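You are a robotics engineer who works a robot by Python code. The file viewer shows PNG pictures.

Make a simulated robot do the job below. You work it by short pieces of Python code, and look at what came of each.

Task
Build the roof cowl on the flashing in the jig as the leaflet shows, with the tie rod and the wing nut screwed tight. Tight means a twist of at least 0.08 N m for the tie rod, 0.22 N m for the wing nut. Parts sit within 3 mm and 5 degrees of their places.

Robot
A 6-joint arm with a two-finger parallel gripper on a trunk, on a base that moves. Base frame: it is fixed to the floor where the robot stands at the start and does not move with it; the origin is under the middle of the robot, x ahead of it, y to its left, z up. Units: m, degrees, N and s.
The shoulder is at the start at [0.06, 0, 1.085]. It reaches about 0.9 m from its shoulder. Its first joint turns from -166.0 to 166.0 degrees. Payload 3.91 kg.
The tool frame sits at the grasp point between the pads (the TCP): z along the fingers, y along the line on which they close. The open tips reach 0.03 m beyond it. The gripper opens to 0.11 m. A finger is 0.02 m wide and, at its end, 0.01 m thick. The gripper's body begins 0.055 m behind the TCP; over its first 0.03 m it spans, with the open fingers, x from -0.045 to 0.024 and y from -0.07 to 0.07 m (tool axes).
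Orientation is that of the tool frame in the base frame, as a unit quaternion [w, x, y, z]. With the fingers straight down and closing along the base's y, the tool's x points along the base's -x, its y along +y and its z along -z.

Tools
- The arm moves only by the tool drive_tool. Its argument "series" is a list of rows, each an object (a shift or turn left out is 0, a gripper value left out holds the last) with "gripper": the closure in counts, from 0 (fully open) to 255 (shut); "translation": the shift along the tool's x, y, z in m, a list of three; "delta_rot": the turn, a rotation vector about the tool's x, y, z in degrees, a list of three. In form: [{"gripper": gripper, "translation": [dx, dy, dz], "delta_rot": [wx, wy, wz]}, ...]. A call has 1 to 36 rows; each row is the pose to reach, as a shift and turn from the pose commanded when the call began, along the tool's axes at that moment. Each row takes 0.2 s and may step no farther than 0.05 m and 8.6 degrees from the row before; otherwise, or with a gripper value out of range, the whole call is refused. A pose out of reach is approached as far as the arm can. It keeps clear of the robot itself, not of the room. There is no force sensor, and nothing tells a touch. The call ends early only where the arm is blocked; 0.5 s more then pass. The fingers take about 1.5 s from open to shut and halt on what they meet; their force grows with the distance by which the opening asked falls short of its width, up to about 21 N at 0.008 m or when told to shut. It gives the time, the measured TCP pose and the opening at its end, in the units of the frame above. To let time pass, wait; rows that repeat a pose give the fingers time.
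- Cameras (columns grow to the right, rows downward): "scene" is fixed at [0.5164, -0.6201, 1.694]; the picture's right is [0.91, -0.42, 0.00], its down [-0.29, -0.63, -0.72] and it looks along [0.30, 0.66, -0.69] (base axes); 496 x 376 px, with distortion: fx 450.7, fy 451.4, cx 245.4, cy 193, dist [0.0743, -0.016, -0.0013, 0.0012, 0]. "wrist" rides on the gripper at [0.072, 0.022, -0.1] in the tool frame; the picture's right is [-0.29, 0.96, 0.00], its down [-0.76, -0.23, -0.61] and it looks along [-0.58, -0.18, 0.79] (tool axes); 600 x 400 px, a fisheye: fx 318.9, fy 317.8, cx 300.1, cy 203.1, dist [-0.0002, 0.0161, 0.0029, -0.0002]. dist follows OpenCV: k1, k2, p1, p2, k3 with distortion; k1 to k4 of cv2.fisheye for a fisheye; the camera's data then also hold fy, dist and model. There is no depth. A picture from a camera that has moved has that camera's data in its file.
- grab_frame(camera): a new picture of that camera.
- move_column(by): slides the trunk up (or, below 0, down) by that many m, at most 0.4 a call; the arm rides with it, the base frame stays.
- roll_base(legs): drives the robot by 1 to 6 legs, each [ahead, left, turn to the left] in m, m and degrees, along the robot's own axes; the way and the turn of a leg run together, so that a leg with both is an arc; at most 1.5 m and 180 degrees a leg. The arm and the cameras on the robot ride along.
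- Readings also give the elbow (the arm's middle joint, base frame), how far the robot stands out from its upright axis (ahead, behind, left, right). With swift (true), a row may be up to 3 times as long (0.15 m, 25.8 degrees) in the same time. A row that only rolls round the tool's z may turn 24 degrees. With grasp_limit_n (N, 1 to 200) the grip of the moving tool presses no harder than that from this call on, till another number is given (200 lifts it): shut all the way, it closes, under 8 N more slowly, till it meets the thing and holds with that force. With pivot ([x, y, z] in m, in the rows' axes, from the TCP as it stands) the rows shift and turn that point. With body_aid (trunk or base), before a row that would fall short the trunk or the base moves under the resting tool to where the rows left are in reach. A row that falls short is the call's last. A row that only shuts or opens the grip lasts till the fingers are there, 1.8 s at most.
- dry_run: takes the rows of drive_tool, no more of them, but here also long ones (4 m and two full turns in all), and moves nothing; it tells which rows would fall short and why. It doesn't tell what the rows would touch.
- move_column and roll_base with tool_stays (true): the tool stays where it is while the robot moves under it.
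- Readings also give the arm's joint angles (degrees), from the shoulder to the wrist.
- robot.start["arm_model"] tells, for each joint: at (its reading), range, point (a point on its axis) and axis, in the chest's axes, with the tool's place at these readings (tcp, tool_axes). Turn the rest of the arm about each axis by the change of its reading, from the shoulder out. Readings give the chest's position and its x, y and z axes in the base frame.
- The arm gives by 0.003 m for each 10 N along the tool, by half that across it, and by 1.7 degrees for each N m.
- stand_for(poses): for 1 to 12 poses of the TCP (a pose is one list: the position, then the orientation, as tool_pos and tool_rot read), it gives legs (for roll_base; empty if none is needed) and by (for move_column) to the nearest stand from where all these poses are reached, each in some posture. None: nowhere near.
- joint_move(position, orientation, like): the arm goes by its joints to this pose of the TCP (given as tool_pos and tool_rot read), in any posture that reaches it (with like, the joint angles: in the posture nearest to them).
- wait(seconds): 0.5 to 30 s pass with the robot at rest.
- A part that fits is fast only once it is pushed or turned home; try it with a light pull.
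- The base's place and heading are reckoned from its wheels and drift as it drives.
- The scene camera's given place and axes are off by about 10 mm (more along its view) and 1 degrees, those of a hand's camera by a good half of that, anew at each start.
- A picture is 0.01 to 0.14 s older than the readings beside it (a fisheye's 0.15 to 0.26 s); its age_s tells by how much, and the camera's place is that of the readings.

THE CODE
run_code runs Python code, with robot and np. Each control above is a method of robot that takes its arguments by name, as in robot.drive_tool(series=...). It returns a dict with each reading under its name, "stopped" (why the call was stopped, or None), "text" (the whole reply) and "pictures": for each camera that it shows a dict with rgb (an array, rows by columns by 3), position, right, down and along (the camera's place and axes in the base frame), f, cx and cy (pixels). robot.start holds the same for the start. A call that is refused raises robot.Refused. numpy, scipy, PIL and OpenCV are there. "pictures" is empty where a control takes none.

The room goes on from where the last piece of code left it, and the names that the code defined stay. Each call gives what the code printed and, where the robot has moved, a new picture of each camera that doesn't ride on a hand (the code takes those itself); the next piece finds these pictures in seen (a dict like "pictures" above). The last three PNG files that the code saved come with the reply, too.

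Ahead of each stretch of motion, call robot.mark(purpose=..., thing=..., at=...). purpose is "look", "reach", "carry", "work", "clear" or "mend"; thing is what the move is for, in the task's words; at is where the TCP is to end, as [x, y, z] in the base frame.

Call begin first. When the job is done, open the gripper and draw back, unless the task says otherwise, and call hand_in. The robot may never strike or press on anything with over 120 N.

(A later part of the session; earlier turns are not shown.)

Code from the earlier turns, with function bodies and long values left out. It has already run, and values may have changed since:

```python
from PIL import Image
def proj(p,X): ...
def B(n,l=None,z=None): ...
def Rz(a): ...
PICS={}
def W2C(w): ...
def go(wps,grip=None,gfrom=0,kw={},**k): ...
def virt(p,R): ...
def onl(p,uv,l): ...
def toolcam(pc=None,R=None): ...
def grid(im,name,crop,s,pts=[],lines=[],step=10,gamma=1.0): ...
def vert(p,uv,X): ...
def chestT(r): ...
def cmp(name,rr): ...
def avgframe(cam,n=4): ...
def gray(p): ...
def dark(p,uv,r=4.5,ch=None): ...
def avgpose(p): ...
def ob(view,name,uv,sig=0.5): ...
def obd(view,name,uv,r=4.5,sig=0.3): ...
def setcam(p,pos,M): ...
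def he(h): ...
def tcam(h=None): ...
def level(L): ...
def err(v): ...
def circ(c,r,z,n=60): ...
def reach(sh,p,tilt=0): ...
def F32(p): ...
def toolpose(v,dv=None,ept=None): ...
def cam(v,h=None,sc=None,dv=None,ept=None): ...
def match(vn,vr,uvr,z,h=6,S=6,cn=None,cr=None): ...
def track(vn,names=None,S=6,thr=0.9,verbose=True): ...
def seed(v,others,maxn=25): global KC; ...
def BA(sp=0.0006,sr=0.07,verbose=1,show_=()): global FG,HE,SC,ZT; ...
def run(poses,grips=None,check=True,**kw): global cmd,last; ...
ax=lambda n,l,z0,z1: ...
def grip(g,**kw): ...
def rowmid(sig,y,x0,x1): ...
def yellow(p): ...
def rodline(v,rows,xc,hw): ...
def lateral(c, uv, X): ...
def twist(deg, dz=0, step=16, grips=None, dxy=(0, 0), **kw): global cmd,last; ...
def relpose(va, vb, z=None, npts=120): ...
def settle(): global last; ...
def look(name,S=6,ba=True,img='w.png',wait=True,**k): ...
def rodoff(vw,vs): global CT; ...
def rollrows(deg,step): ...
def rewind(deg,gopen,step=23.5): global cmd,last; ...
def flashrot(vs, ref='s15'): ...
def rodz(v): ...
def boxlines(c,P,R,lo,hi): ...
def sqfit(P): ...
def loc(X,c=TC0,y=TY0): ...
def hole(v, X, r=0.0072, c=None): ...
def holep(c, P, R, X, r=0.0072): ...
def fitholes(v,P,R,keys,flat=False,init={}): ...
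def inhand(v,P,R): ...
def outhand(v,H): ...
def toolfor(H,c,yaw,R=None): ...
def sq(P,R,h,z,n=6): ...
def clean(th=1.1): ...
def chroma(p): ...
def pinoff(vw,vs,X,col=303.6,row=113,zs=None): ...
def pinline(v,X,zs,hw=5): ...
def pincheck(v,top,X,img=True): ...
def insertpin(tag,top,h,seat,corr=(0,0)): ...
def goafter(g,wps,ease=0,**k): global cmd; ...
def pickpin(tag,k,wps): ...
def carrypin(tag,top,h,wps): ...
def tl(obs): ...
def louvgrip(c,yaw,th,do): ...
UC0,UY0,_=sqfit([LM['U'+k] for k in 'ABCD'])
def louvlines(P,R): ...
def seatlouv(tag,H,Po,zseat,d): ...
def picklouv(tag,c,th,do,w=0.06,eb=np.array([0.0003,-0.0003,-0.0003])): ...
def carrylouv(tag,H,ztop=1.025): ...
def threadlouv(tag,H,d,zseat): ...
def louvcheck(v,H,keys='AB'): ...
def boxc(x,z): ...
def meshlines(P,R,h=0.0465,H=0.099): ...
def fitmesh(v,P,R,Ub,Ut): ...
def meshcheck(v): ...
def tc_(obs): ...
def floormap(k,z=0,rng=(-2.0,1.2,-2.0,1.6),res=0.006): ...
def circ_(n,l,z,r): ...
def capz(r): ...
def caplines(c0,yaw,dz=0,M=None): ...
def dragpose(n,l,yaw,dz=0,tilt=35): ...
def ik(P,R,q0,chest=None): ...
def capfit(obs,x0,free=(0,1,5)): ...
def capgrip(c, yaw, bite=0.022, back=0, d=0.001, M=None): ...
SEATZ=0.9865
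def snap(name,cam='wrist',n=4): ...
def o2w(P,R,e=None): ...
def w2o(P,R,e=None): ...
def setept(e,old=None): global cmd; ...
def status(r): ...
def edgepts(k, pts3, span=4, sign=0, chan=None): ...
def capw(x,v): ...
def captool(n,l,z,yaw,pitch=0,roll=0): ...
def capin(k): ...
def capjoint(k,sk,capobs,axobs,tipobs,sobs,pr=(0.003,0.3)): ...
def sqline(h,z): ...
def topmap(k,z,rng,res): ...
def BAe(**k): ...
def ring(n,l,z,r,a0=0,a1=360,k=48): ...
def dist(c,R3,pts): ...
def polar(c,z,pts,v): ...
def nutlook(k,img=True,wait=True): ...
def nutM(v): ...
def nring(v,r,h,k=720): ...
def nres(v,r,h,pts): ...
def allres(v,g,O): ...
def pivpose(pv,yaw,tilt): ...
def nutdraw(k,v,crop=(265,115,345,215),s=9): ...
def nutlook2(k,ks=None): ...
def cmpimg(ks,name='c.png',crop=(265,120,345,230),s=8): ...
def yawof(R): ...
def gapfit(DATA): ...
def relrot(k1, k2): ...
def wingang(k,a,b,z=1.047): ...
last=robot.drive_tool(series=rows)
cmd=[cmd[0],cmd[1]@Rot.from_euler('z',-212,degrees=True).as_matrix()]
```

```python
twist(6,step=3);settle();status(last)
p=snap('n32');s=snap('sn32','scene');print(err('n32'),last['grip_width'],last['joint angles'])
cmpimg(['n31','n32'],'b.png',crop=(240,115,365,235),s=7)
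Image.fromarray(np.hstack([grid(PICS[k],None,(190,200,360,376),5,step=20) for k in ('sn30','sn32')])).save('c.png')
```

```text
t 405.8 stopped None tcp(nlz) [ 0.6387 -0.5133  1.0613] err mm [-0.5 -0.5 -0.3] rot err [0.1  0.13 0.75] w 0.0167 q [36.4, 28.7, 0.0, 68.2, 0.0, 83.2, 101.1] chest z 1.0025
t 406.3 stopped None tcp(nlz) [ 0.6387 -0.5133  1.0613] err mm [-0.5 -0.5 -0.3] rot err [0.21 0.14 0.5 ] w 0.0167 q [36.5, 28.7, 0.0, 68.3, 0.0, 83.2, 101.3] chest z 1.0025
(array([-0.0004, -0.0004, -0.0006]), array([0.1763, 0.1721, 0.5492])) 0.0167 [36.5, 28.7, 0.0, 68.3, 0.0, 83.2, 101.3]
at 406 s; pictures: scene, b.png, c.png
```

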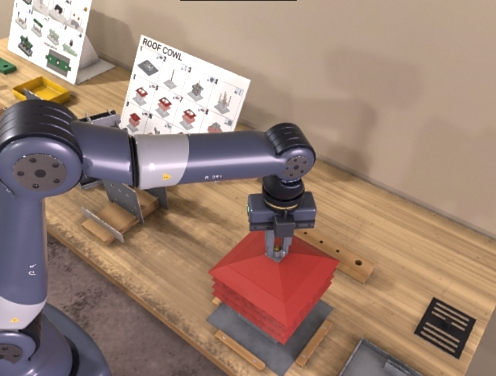

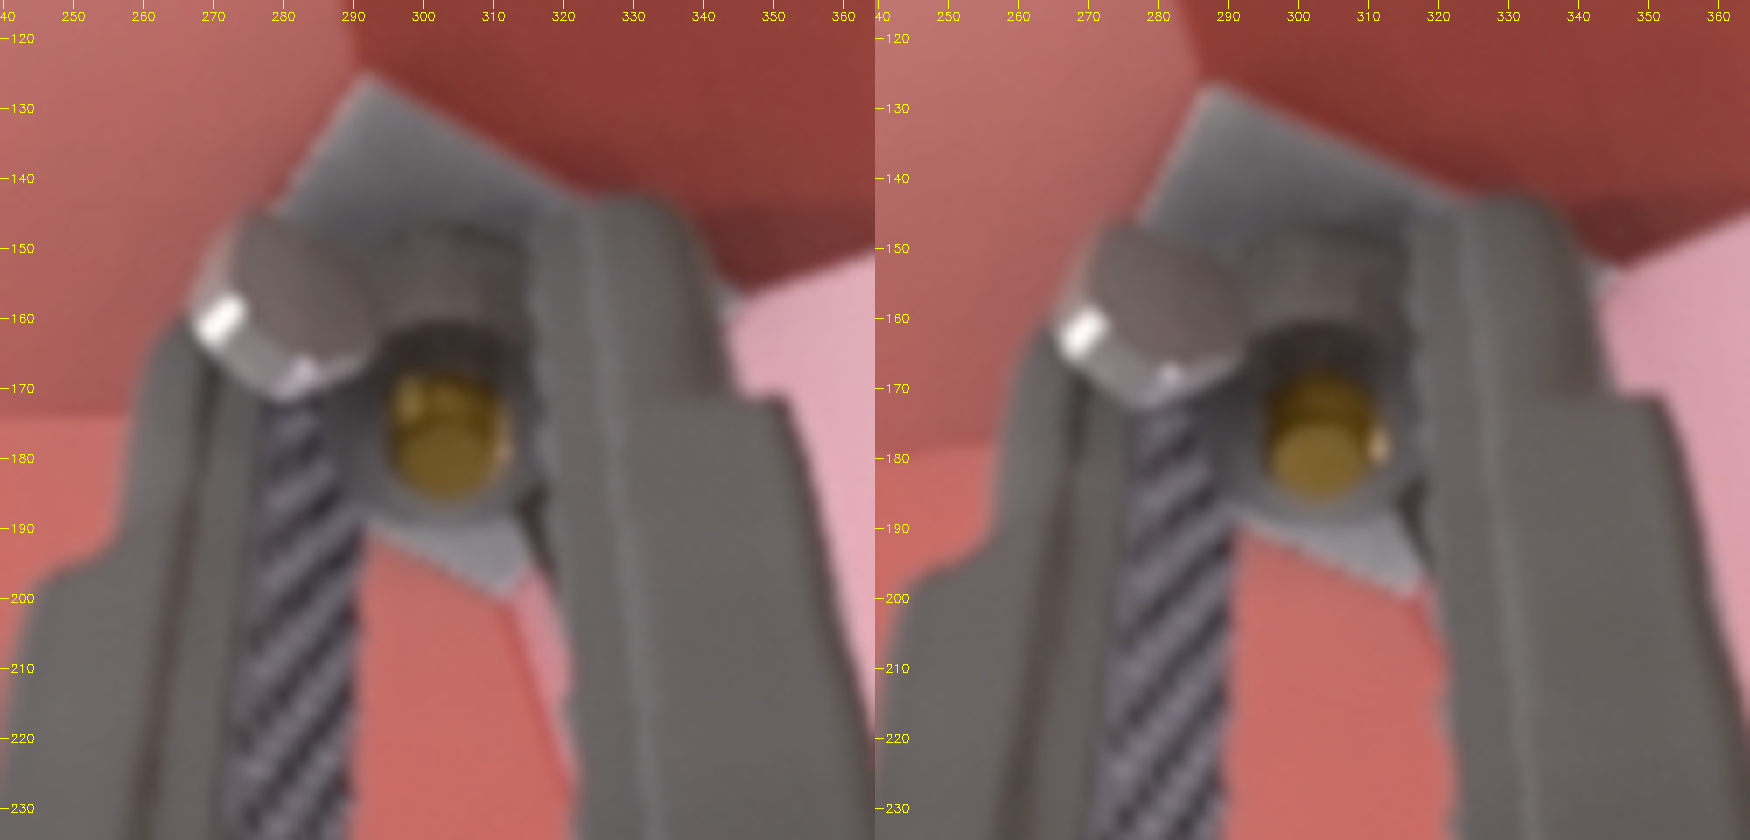

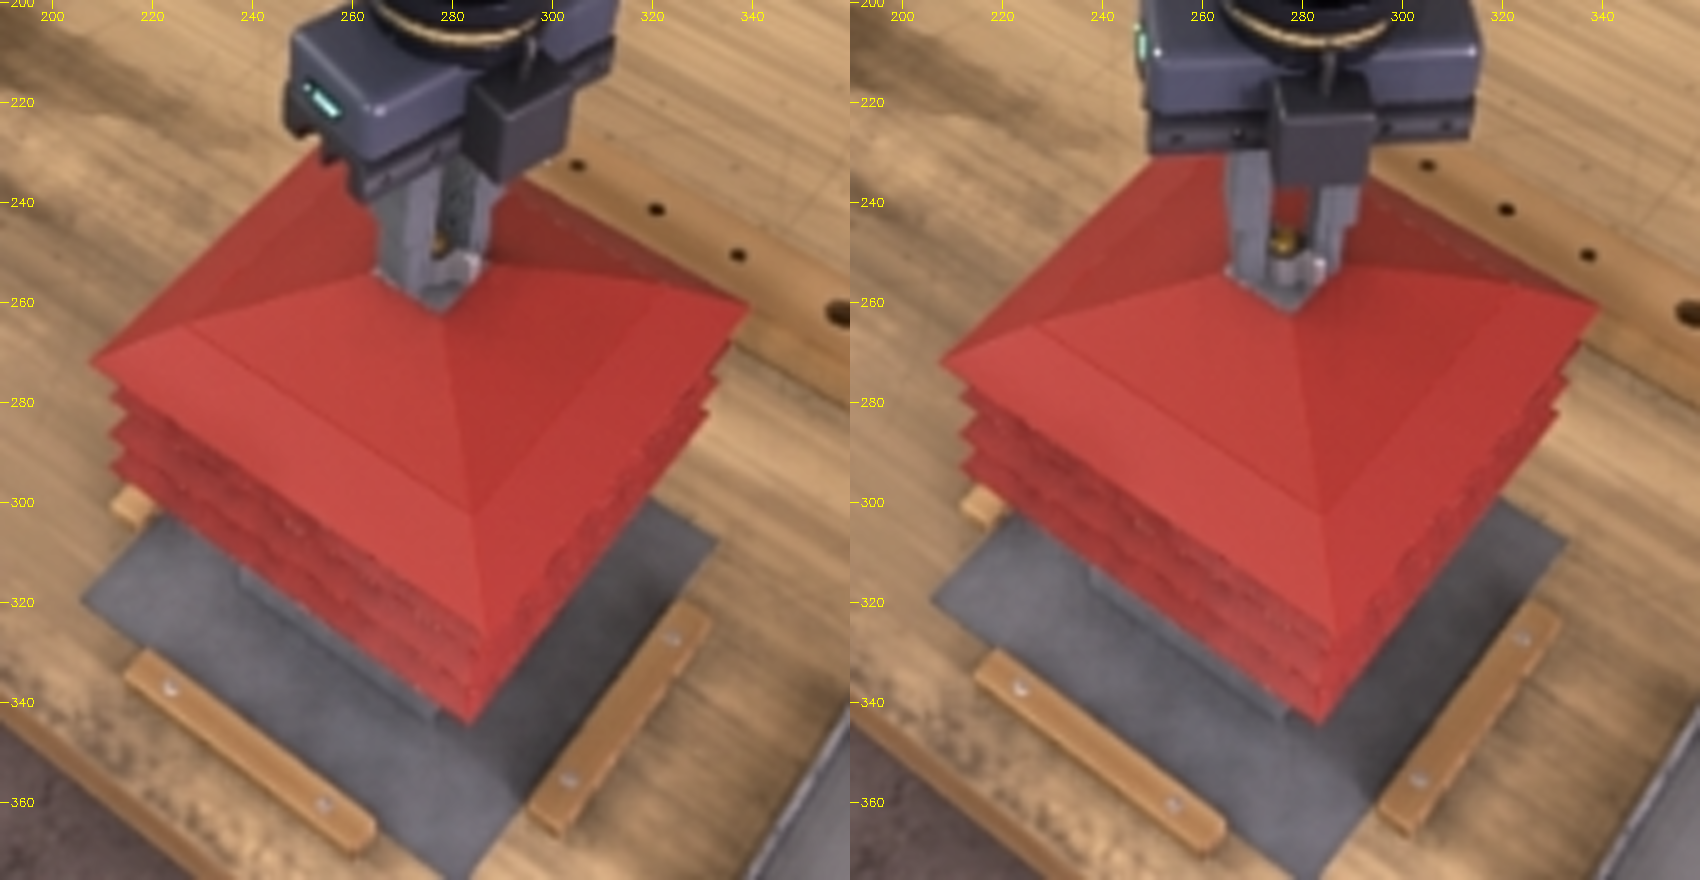

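```python
twist(6,step=3);settle();status(last)
p=snap('n33');s=snap('sn33','scene');print(err('n33'),last['grip_width'],last['joint angles'])
cmpimg(['n32','n33'],'a.png',crop=(240,115,365,235),s=7)
Image.fromarray(np.hstack([grid(PICS[k],None,(190,200,360,376),5,step=20) for k in ('sn32','sn33')])).save('d.png')
```

```text
t 407.2 stopped None tcp(nlz) [ 0.6387 -0.5133  1.0613] err mm [-0.5 -0.5 -0.3] rot err [-0.04  0.46  0.71] w 0.0167 q [36.4, 28.8, 0.0, 68.2, -0.1, 83.3, 107.2] chest z 1.0026
t 407.7 stopped None tcp(nlz) [ 0.6388 -0.5134  1.0613] err mm [-0.4 -0.5 -0.3] rot err [0.08 0.47 0.55] w 0.0167 q [36.4, 28.8, 0.0, 68.2, -0.2, 83.3, 107.5] chest z 1.0026
(array([-0.0006, -0.0002, -0.001 ]), array([0.0585, 0.3899, 0.5128])) 0.0167 [36.4, 28.8, 0.0, 68.2, -0.2, 83.3, 107.5]
at 408 s; pictures: scene, a.png, d.png
```

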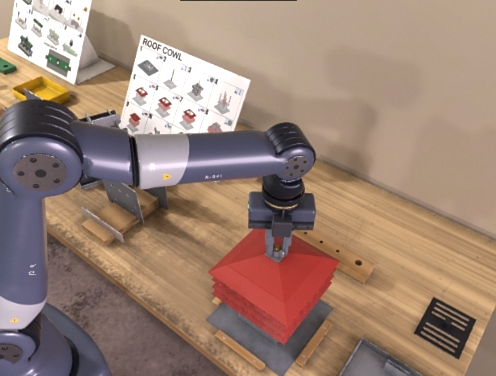

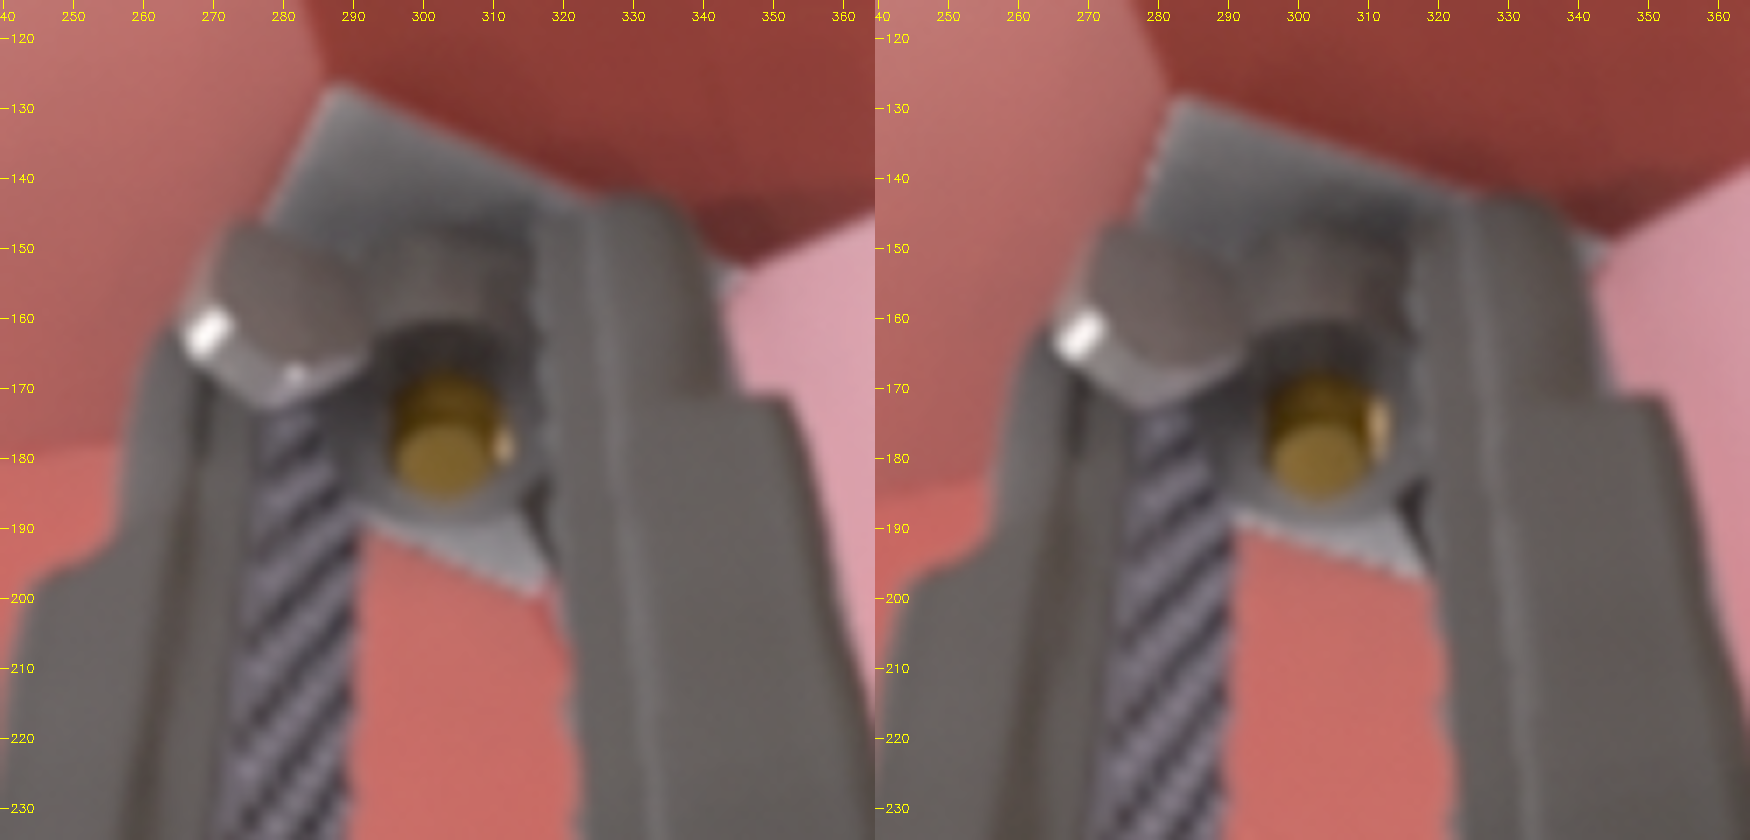

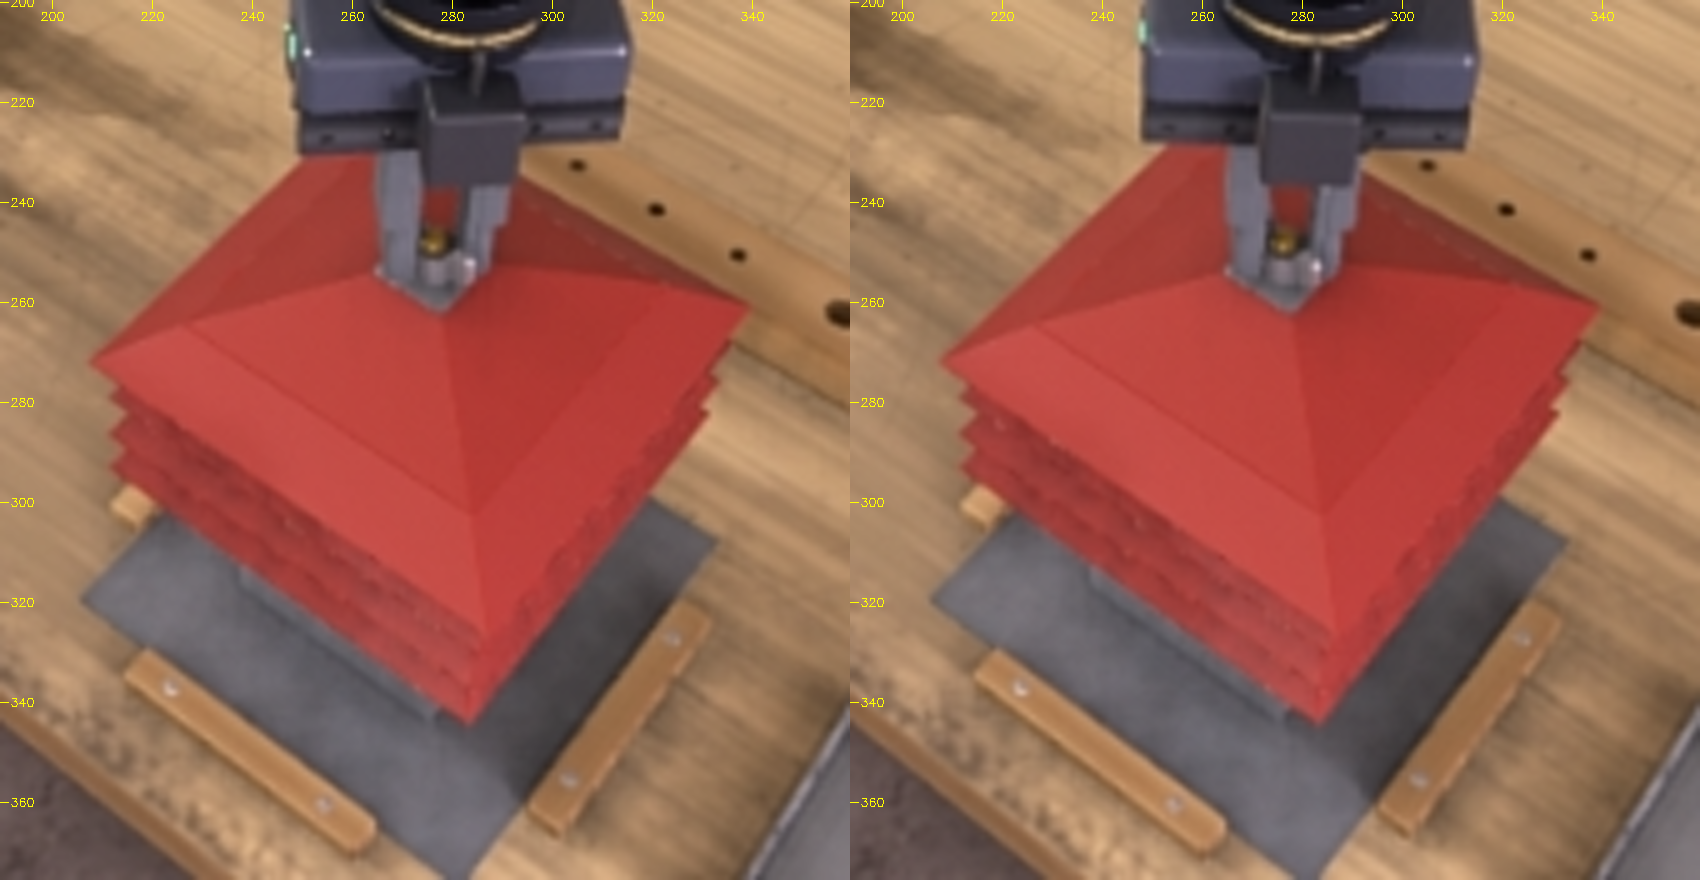

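```python
twist(12,step=4);settle();status(last)
p=snap('n34');s=snap('sn34','scene');print(err('n34'),last['grip_width'],last['joint angles'])
cmpimg(['n33','n34'],'b.png',crop=(240,115,365,235),s=7)
Image.fromarray(np.hstack([grid(PICS[k],None,(190,200,360,376),5,step=20) for k in ('sn33','sn34')])).save('c.png')
```

```text
t 408.8 stopped None tcp(nlz) [ 0.6386 -0.5131  1.0613] err mm [-0.6 -0.3 -0.3] rot err [-0.11  0.12  0.5 ] w 0.0168 q [36.4, 28.6, 0.0, 68.4, -0.1, 83.1, 119.3] chest z 1.0025
t 409.3 stopped None tcp(nlz) [ 0.6387 -0.5132  1.0613] err mm [-0.6 -0.4 -0.3] rot err [0.   0.11 0.39] w 0.0168 q [36.4, 28.6, 0.0, 68.4, -0.1, 83.1, 119.5] chest z 1.0025
(array([-0.0006,  0.0005, -0.0007]), array([0.0052, 0.1549, 0.4061])) 0.0168 [36.4, 28.6, 0.0, 68.4, -0.1, 83.1, 119.5]
at 409 s; pictures: scene, b.png, c.png
```

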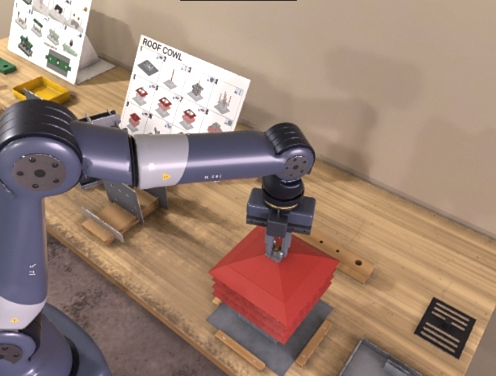

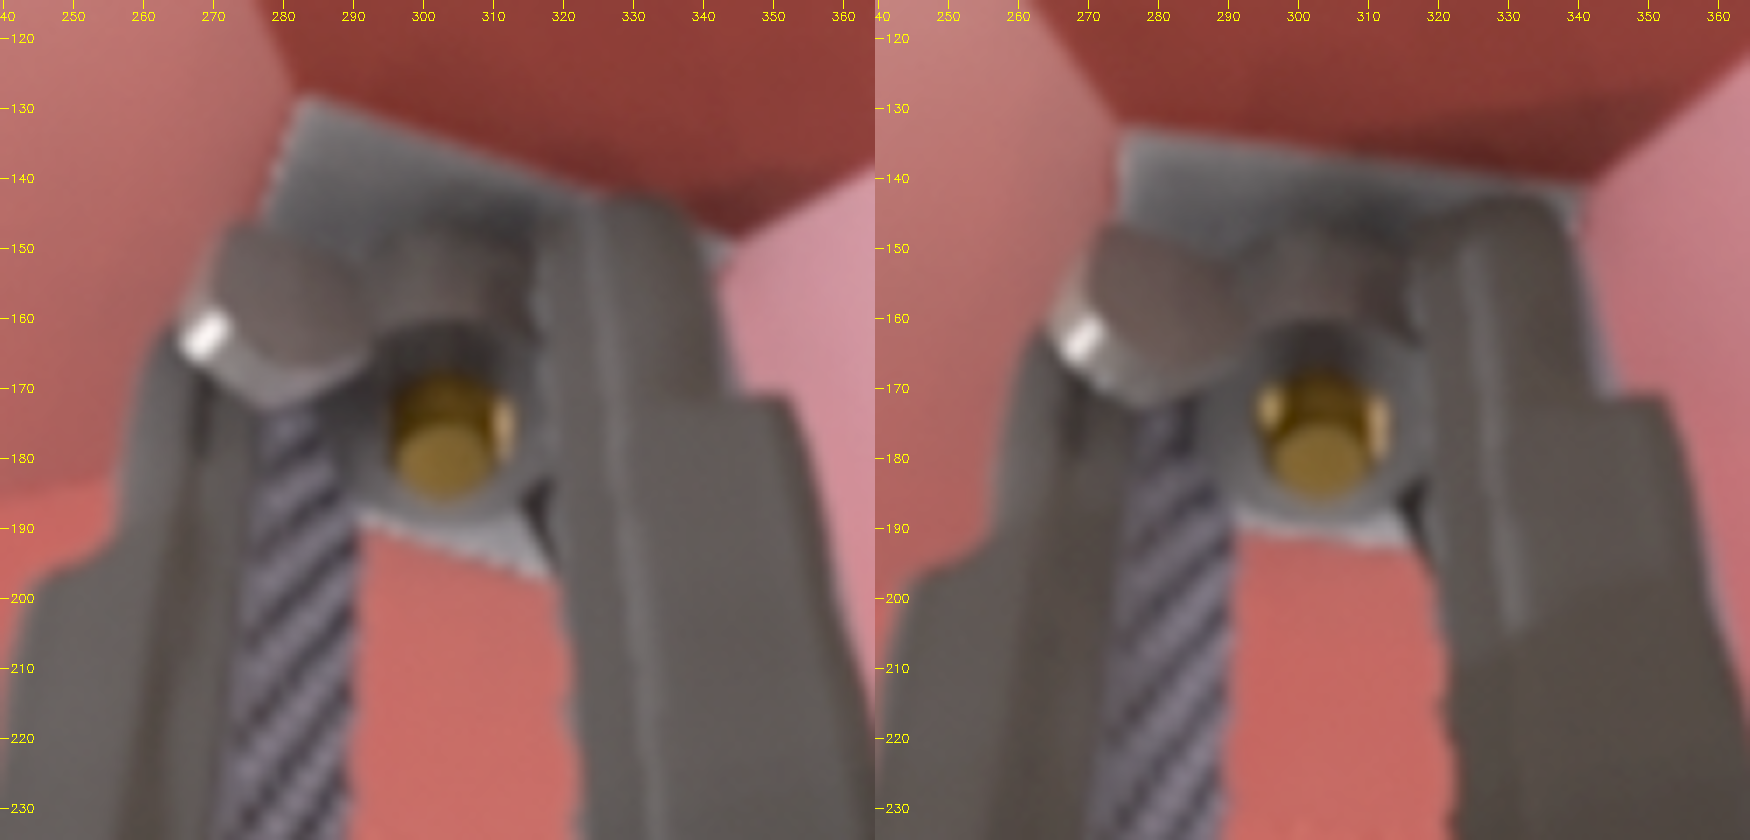

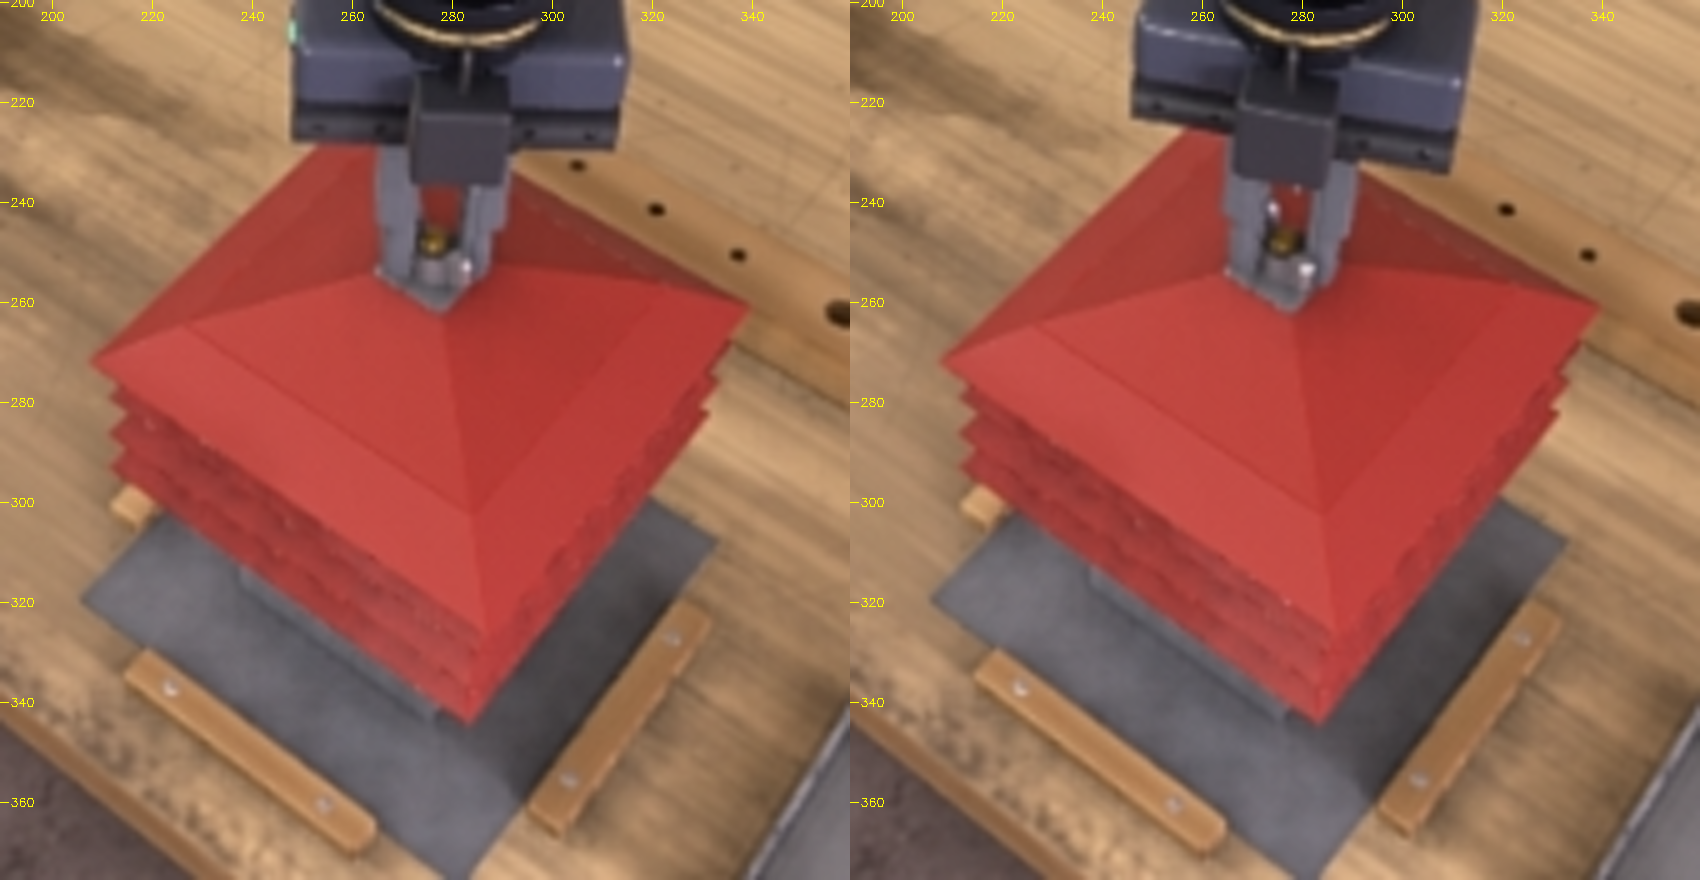

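```python
twist(20,step=5);settle();status(last)
p=snap('n35');s=snap('sn35','scene');print(err('n35'),last['grip_width'],last['joint angles'])
cmpimg(['n34','n35'],'a.png',crop=(240,115,365,235),s=7)
Image.fromarray(np.hstack([grid(PICS[k],None,(190,200,360,376),5,step=20) for k in ('sn34','sn35')])).save('d.png')
```

```text
t 410.4 stopped None tcp(nlz) [ 0.6388 -0.5131  1.0613] err mm [-0.4 -0.3 -0.3] rot err [-0.02  0.47  1.11] w 0.0169 q [36.3, 28.8, 0.0, 68.1, -0.2, 83.4, 139.0] chest z 1.0025
t 410.9 stopped None tcp(nlz) [ 0.6389 -0.5132  1.0613] err mm [-0.3 -0.4 -0.3] rot err [0.07 0.34 0.61] w 0.0169 q [36.3, 28.8, 0.0, 68.1, -0.1, 83.4, 139.4] chest z 1.0025
(array([-0.0008,  0.0001, -0.0006]), array([0.1342, 0.3564, 0.6468])) 0.0169 [36.3, 28.8, 0.0, 68.1, -0.1, 83.4, 139.4]
at 411 s; pictures: scene, a.png, d.png
```

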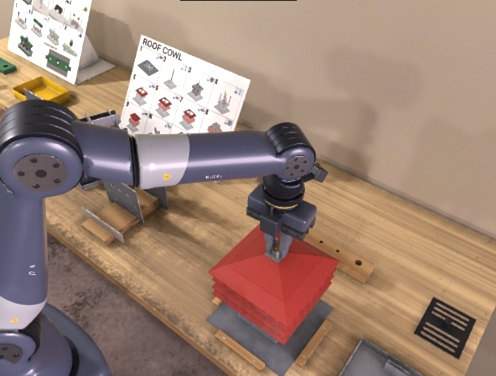

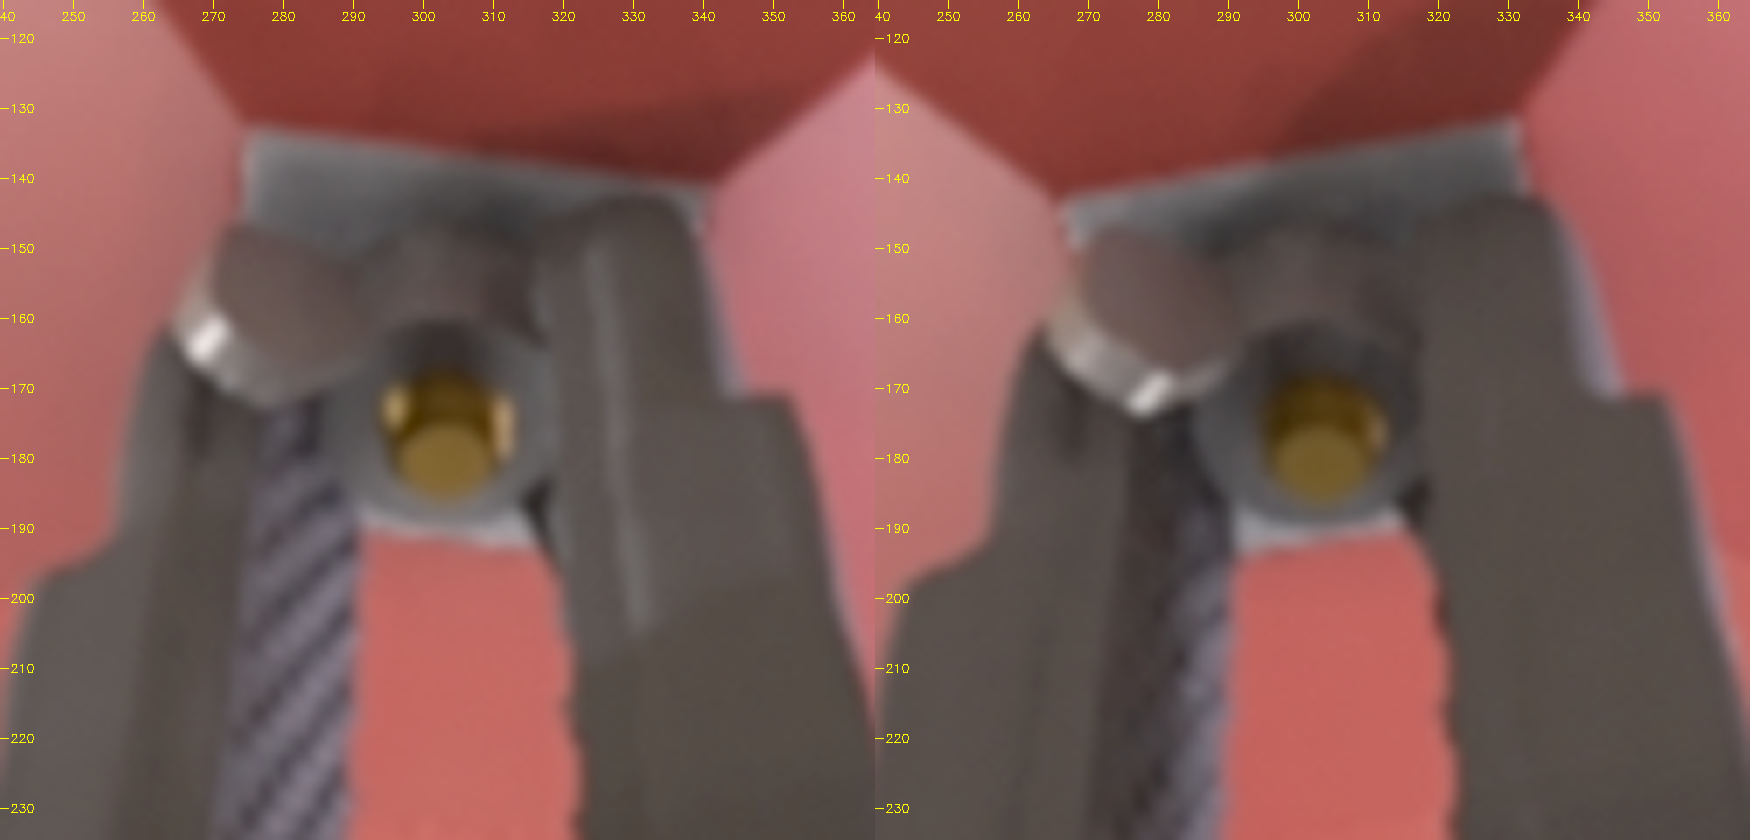

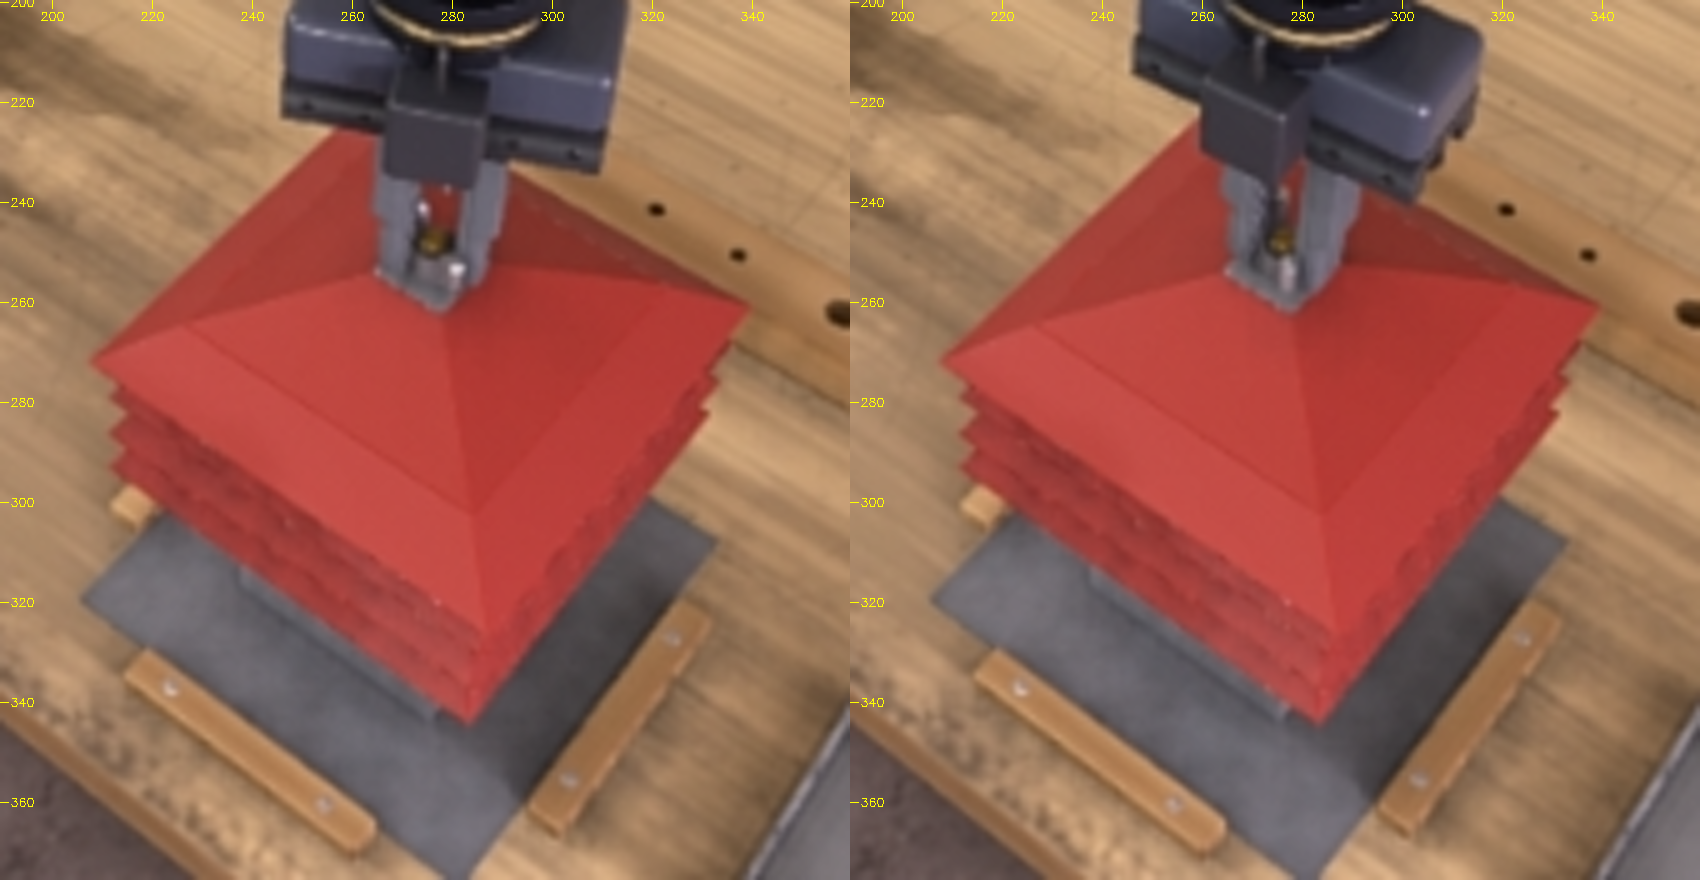

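```python
robot.mark(purpose='clear',thing='wing nut',at=[float(v) for v in B(0.60,-0.46,1.17)])
grip(W2C(0.06));p=snap('n36');relrot('n35','n36');print(err('n36'))
cmpimg(['n35','n36'],'b.png',crop=(240,115,365,235),s=7)
```

```text
t 411.9 stopped None tcp(nlz) [ 0.6408 -0.5124  1.0619] err mm [1.6 0.5 0.3] rot err [0.14 0.09 0.27] w 0.0606 q [36.3, 28.7, 0.0, 68.1, -0.1, 83.4, 139.8] chest z 1.0025
n35 n36 300 shift mm [1.   0.58 1.33] rot [-0.083 -0.115 -0.414] rms 0.13
(array([0.0007, 0.0008, 0.0001]), array([0.0699, 0.1973, 0.2918]))
at 412 s; pictures: scene, b.png
```

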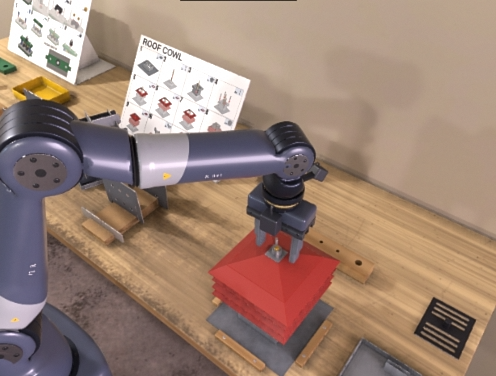

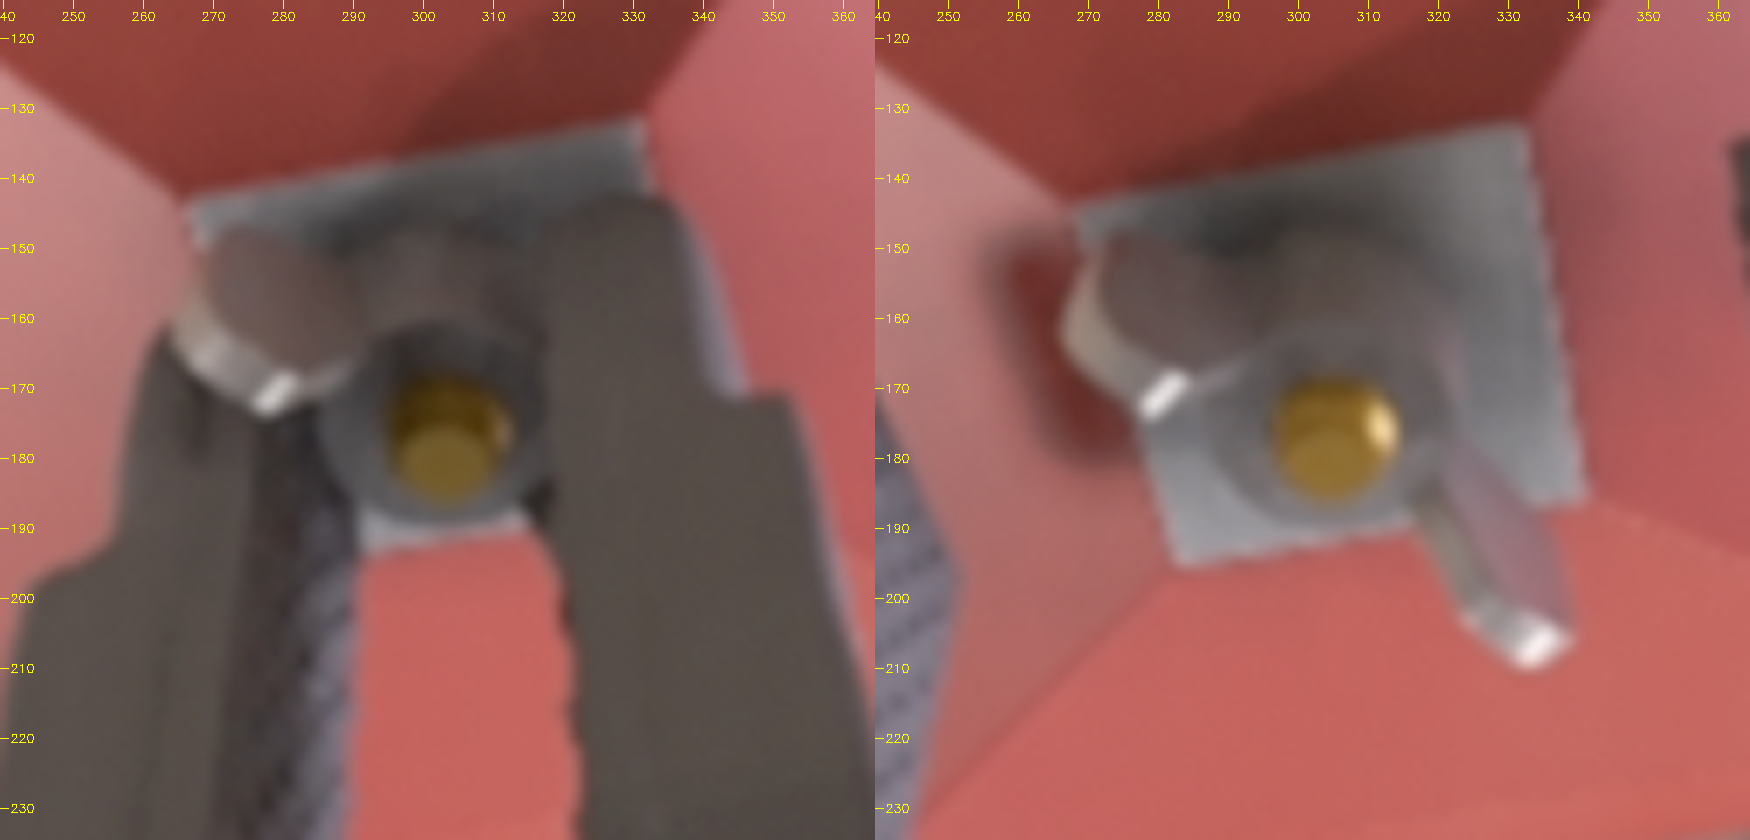

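```python
R_=cmd[1]
go([(cmd[0]+[0,0,0.05],R_),(B(0.60,-0.46,1.17),R_)],grip=0,v=0.03)
settle();p=snap('f1');s=snap('sf1','scene')
cs=cam('sf1')
grid(s,'a.png',(185,195,365,376),6,step=20,lines=[proj(cs,l) for l in caplines(UC0,UY0,SEATZ-0.823)][:1])
grid(p,'b.png',(0,0,600,400),2,step=50)
Image.fromarray(np.hstack([grid(PICS[k],None,(0,0,496,376),1.9,step=50) for k in ('s0','sf1')])).save('c.png')
```

```text
t 413.7 stopped None tcp(nlz) [ 0.6013 -0.4574  1.1684] err mm [ 1.3  2.6 -1.6] rot err [0.02 0.11 0.27] w 0.1098 q [33.3, 17.0, 0.0, 65.7, -0.1, 97.5, 142.7] chest z 1.0025
at 414 s; pictures: scene, a.png, b.png, c.png
```

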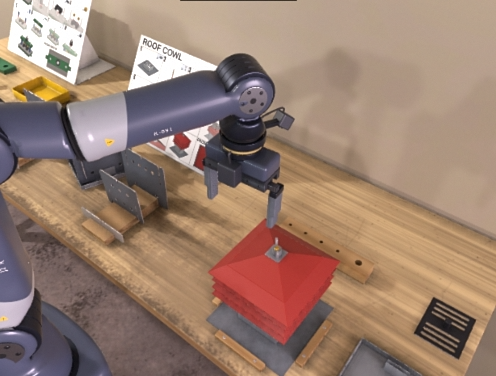

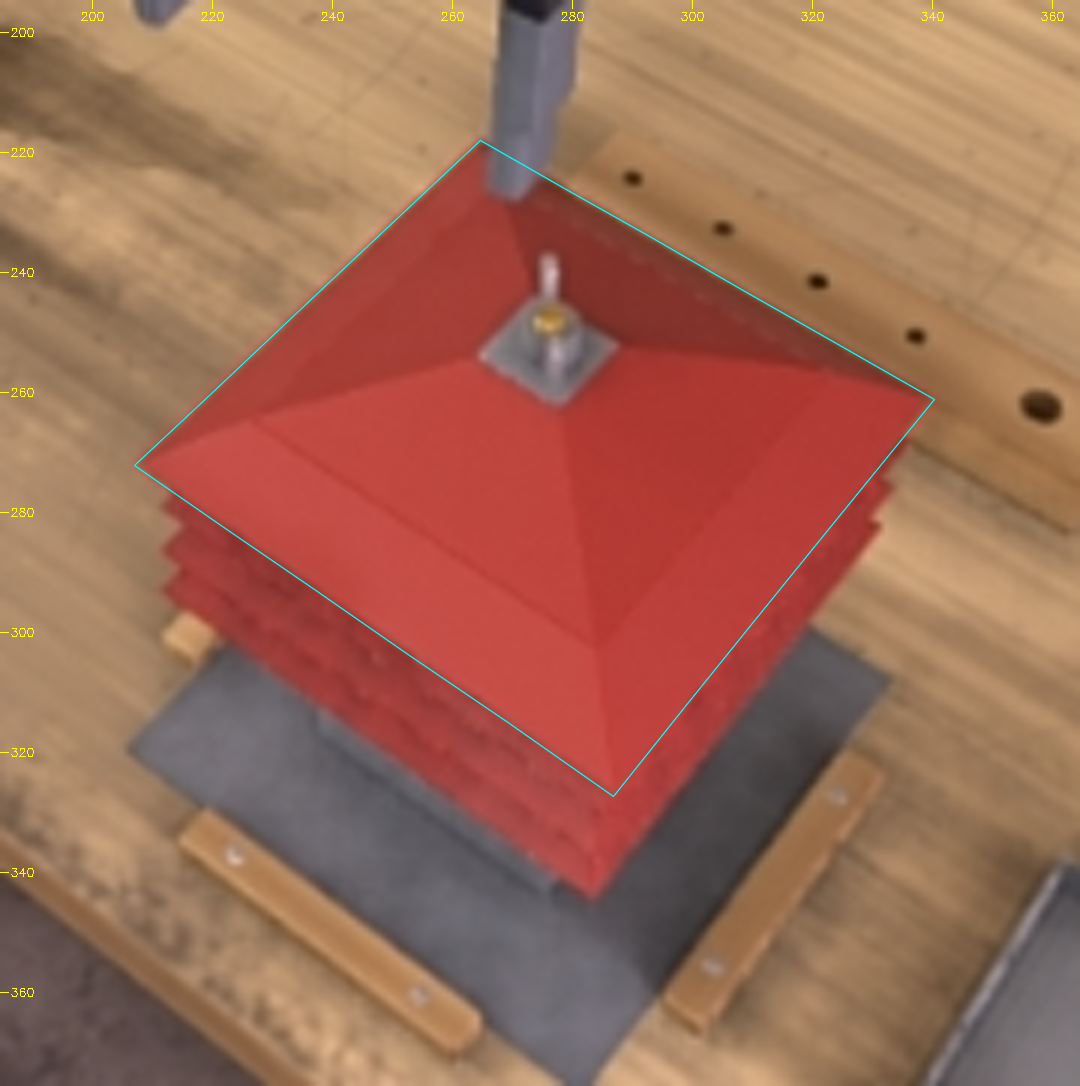

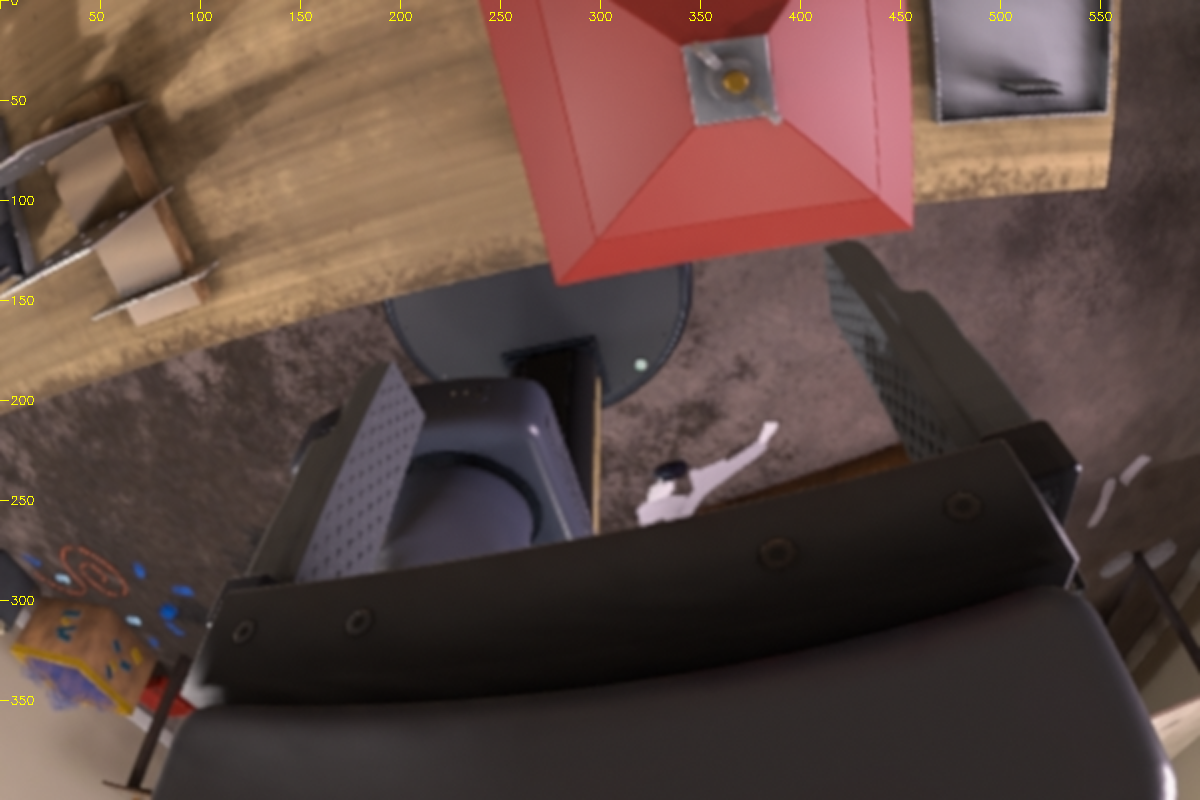

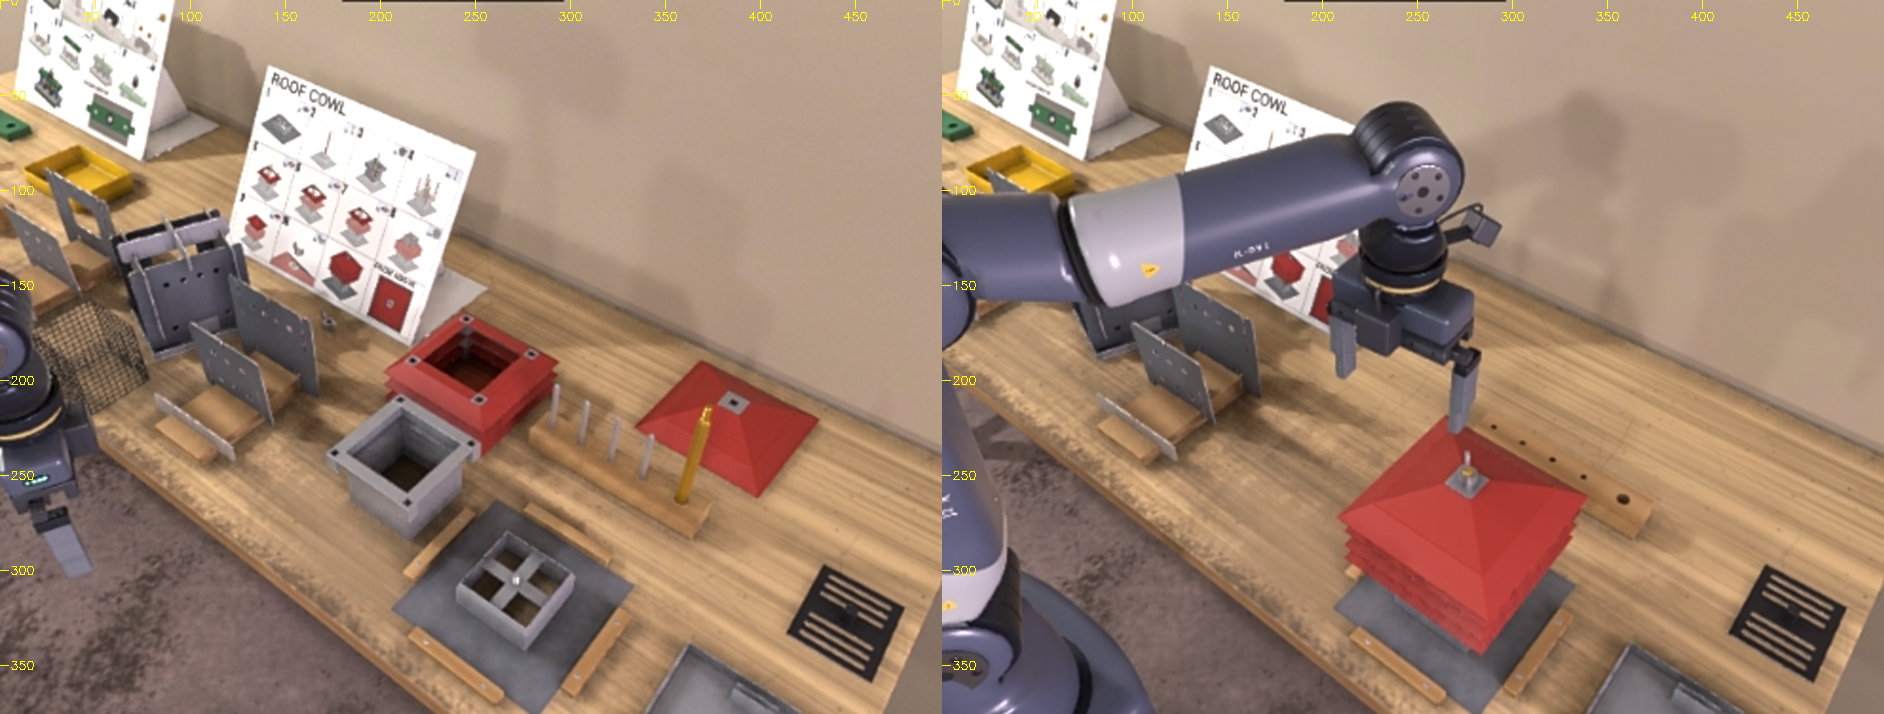

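Request:
hand_in()

```text
Handed in.
```

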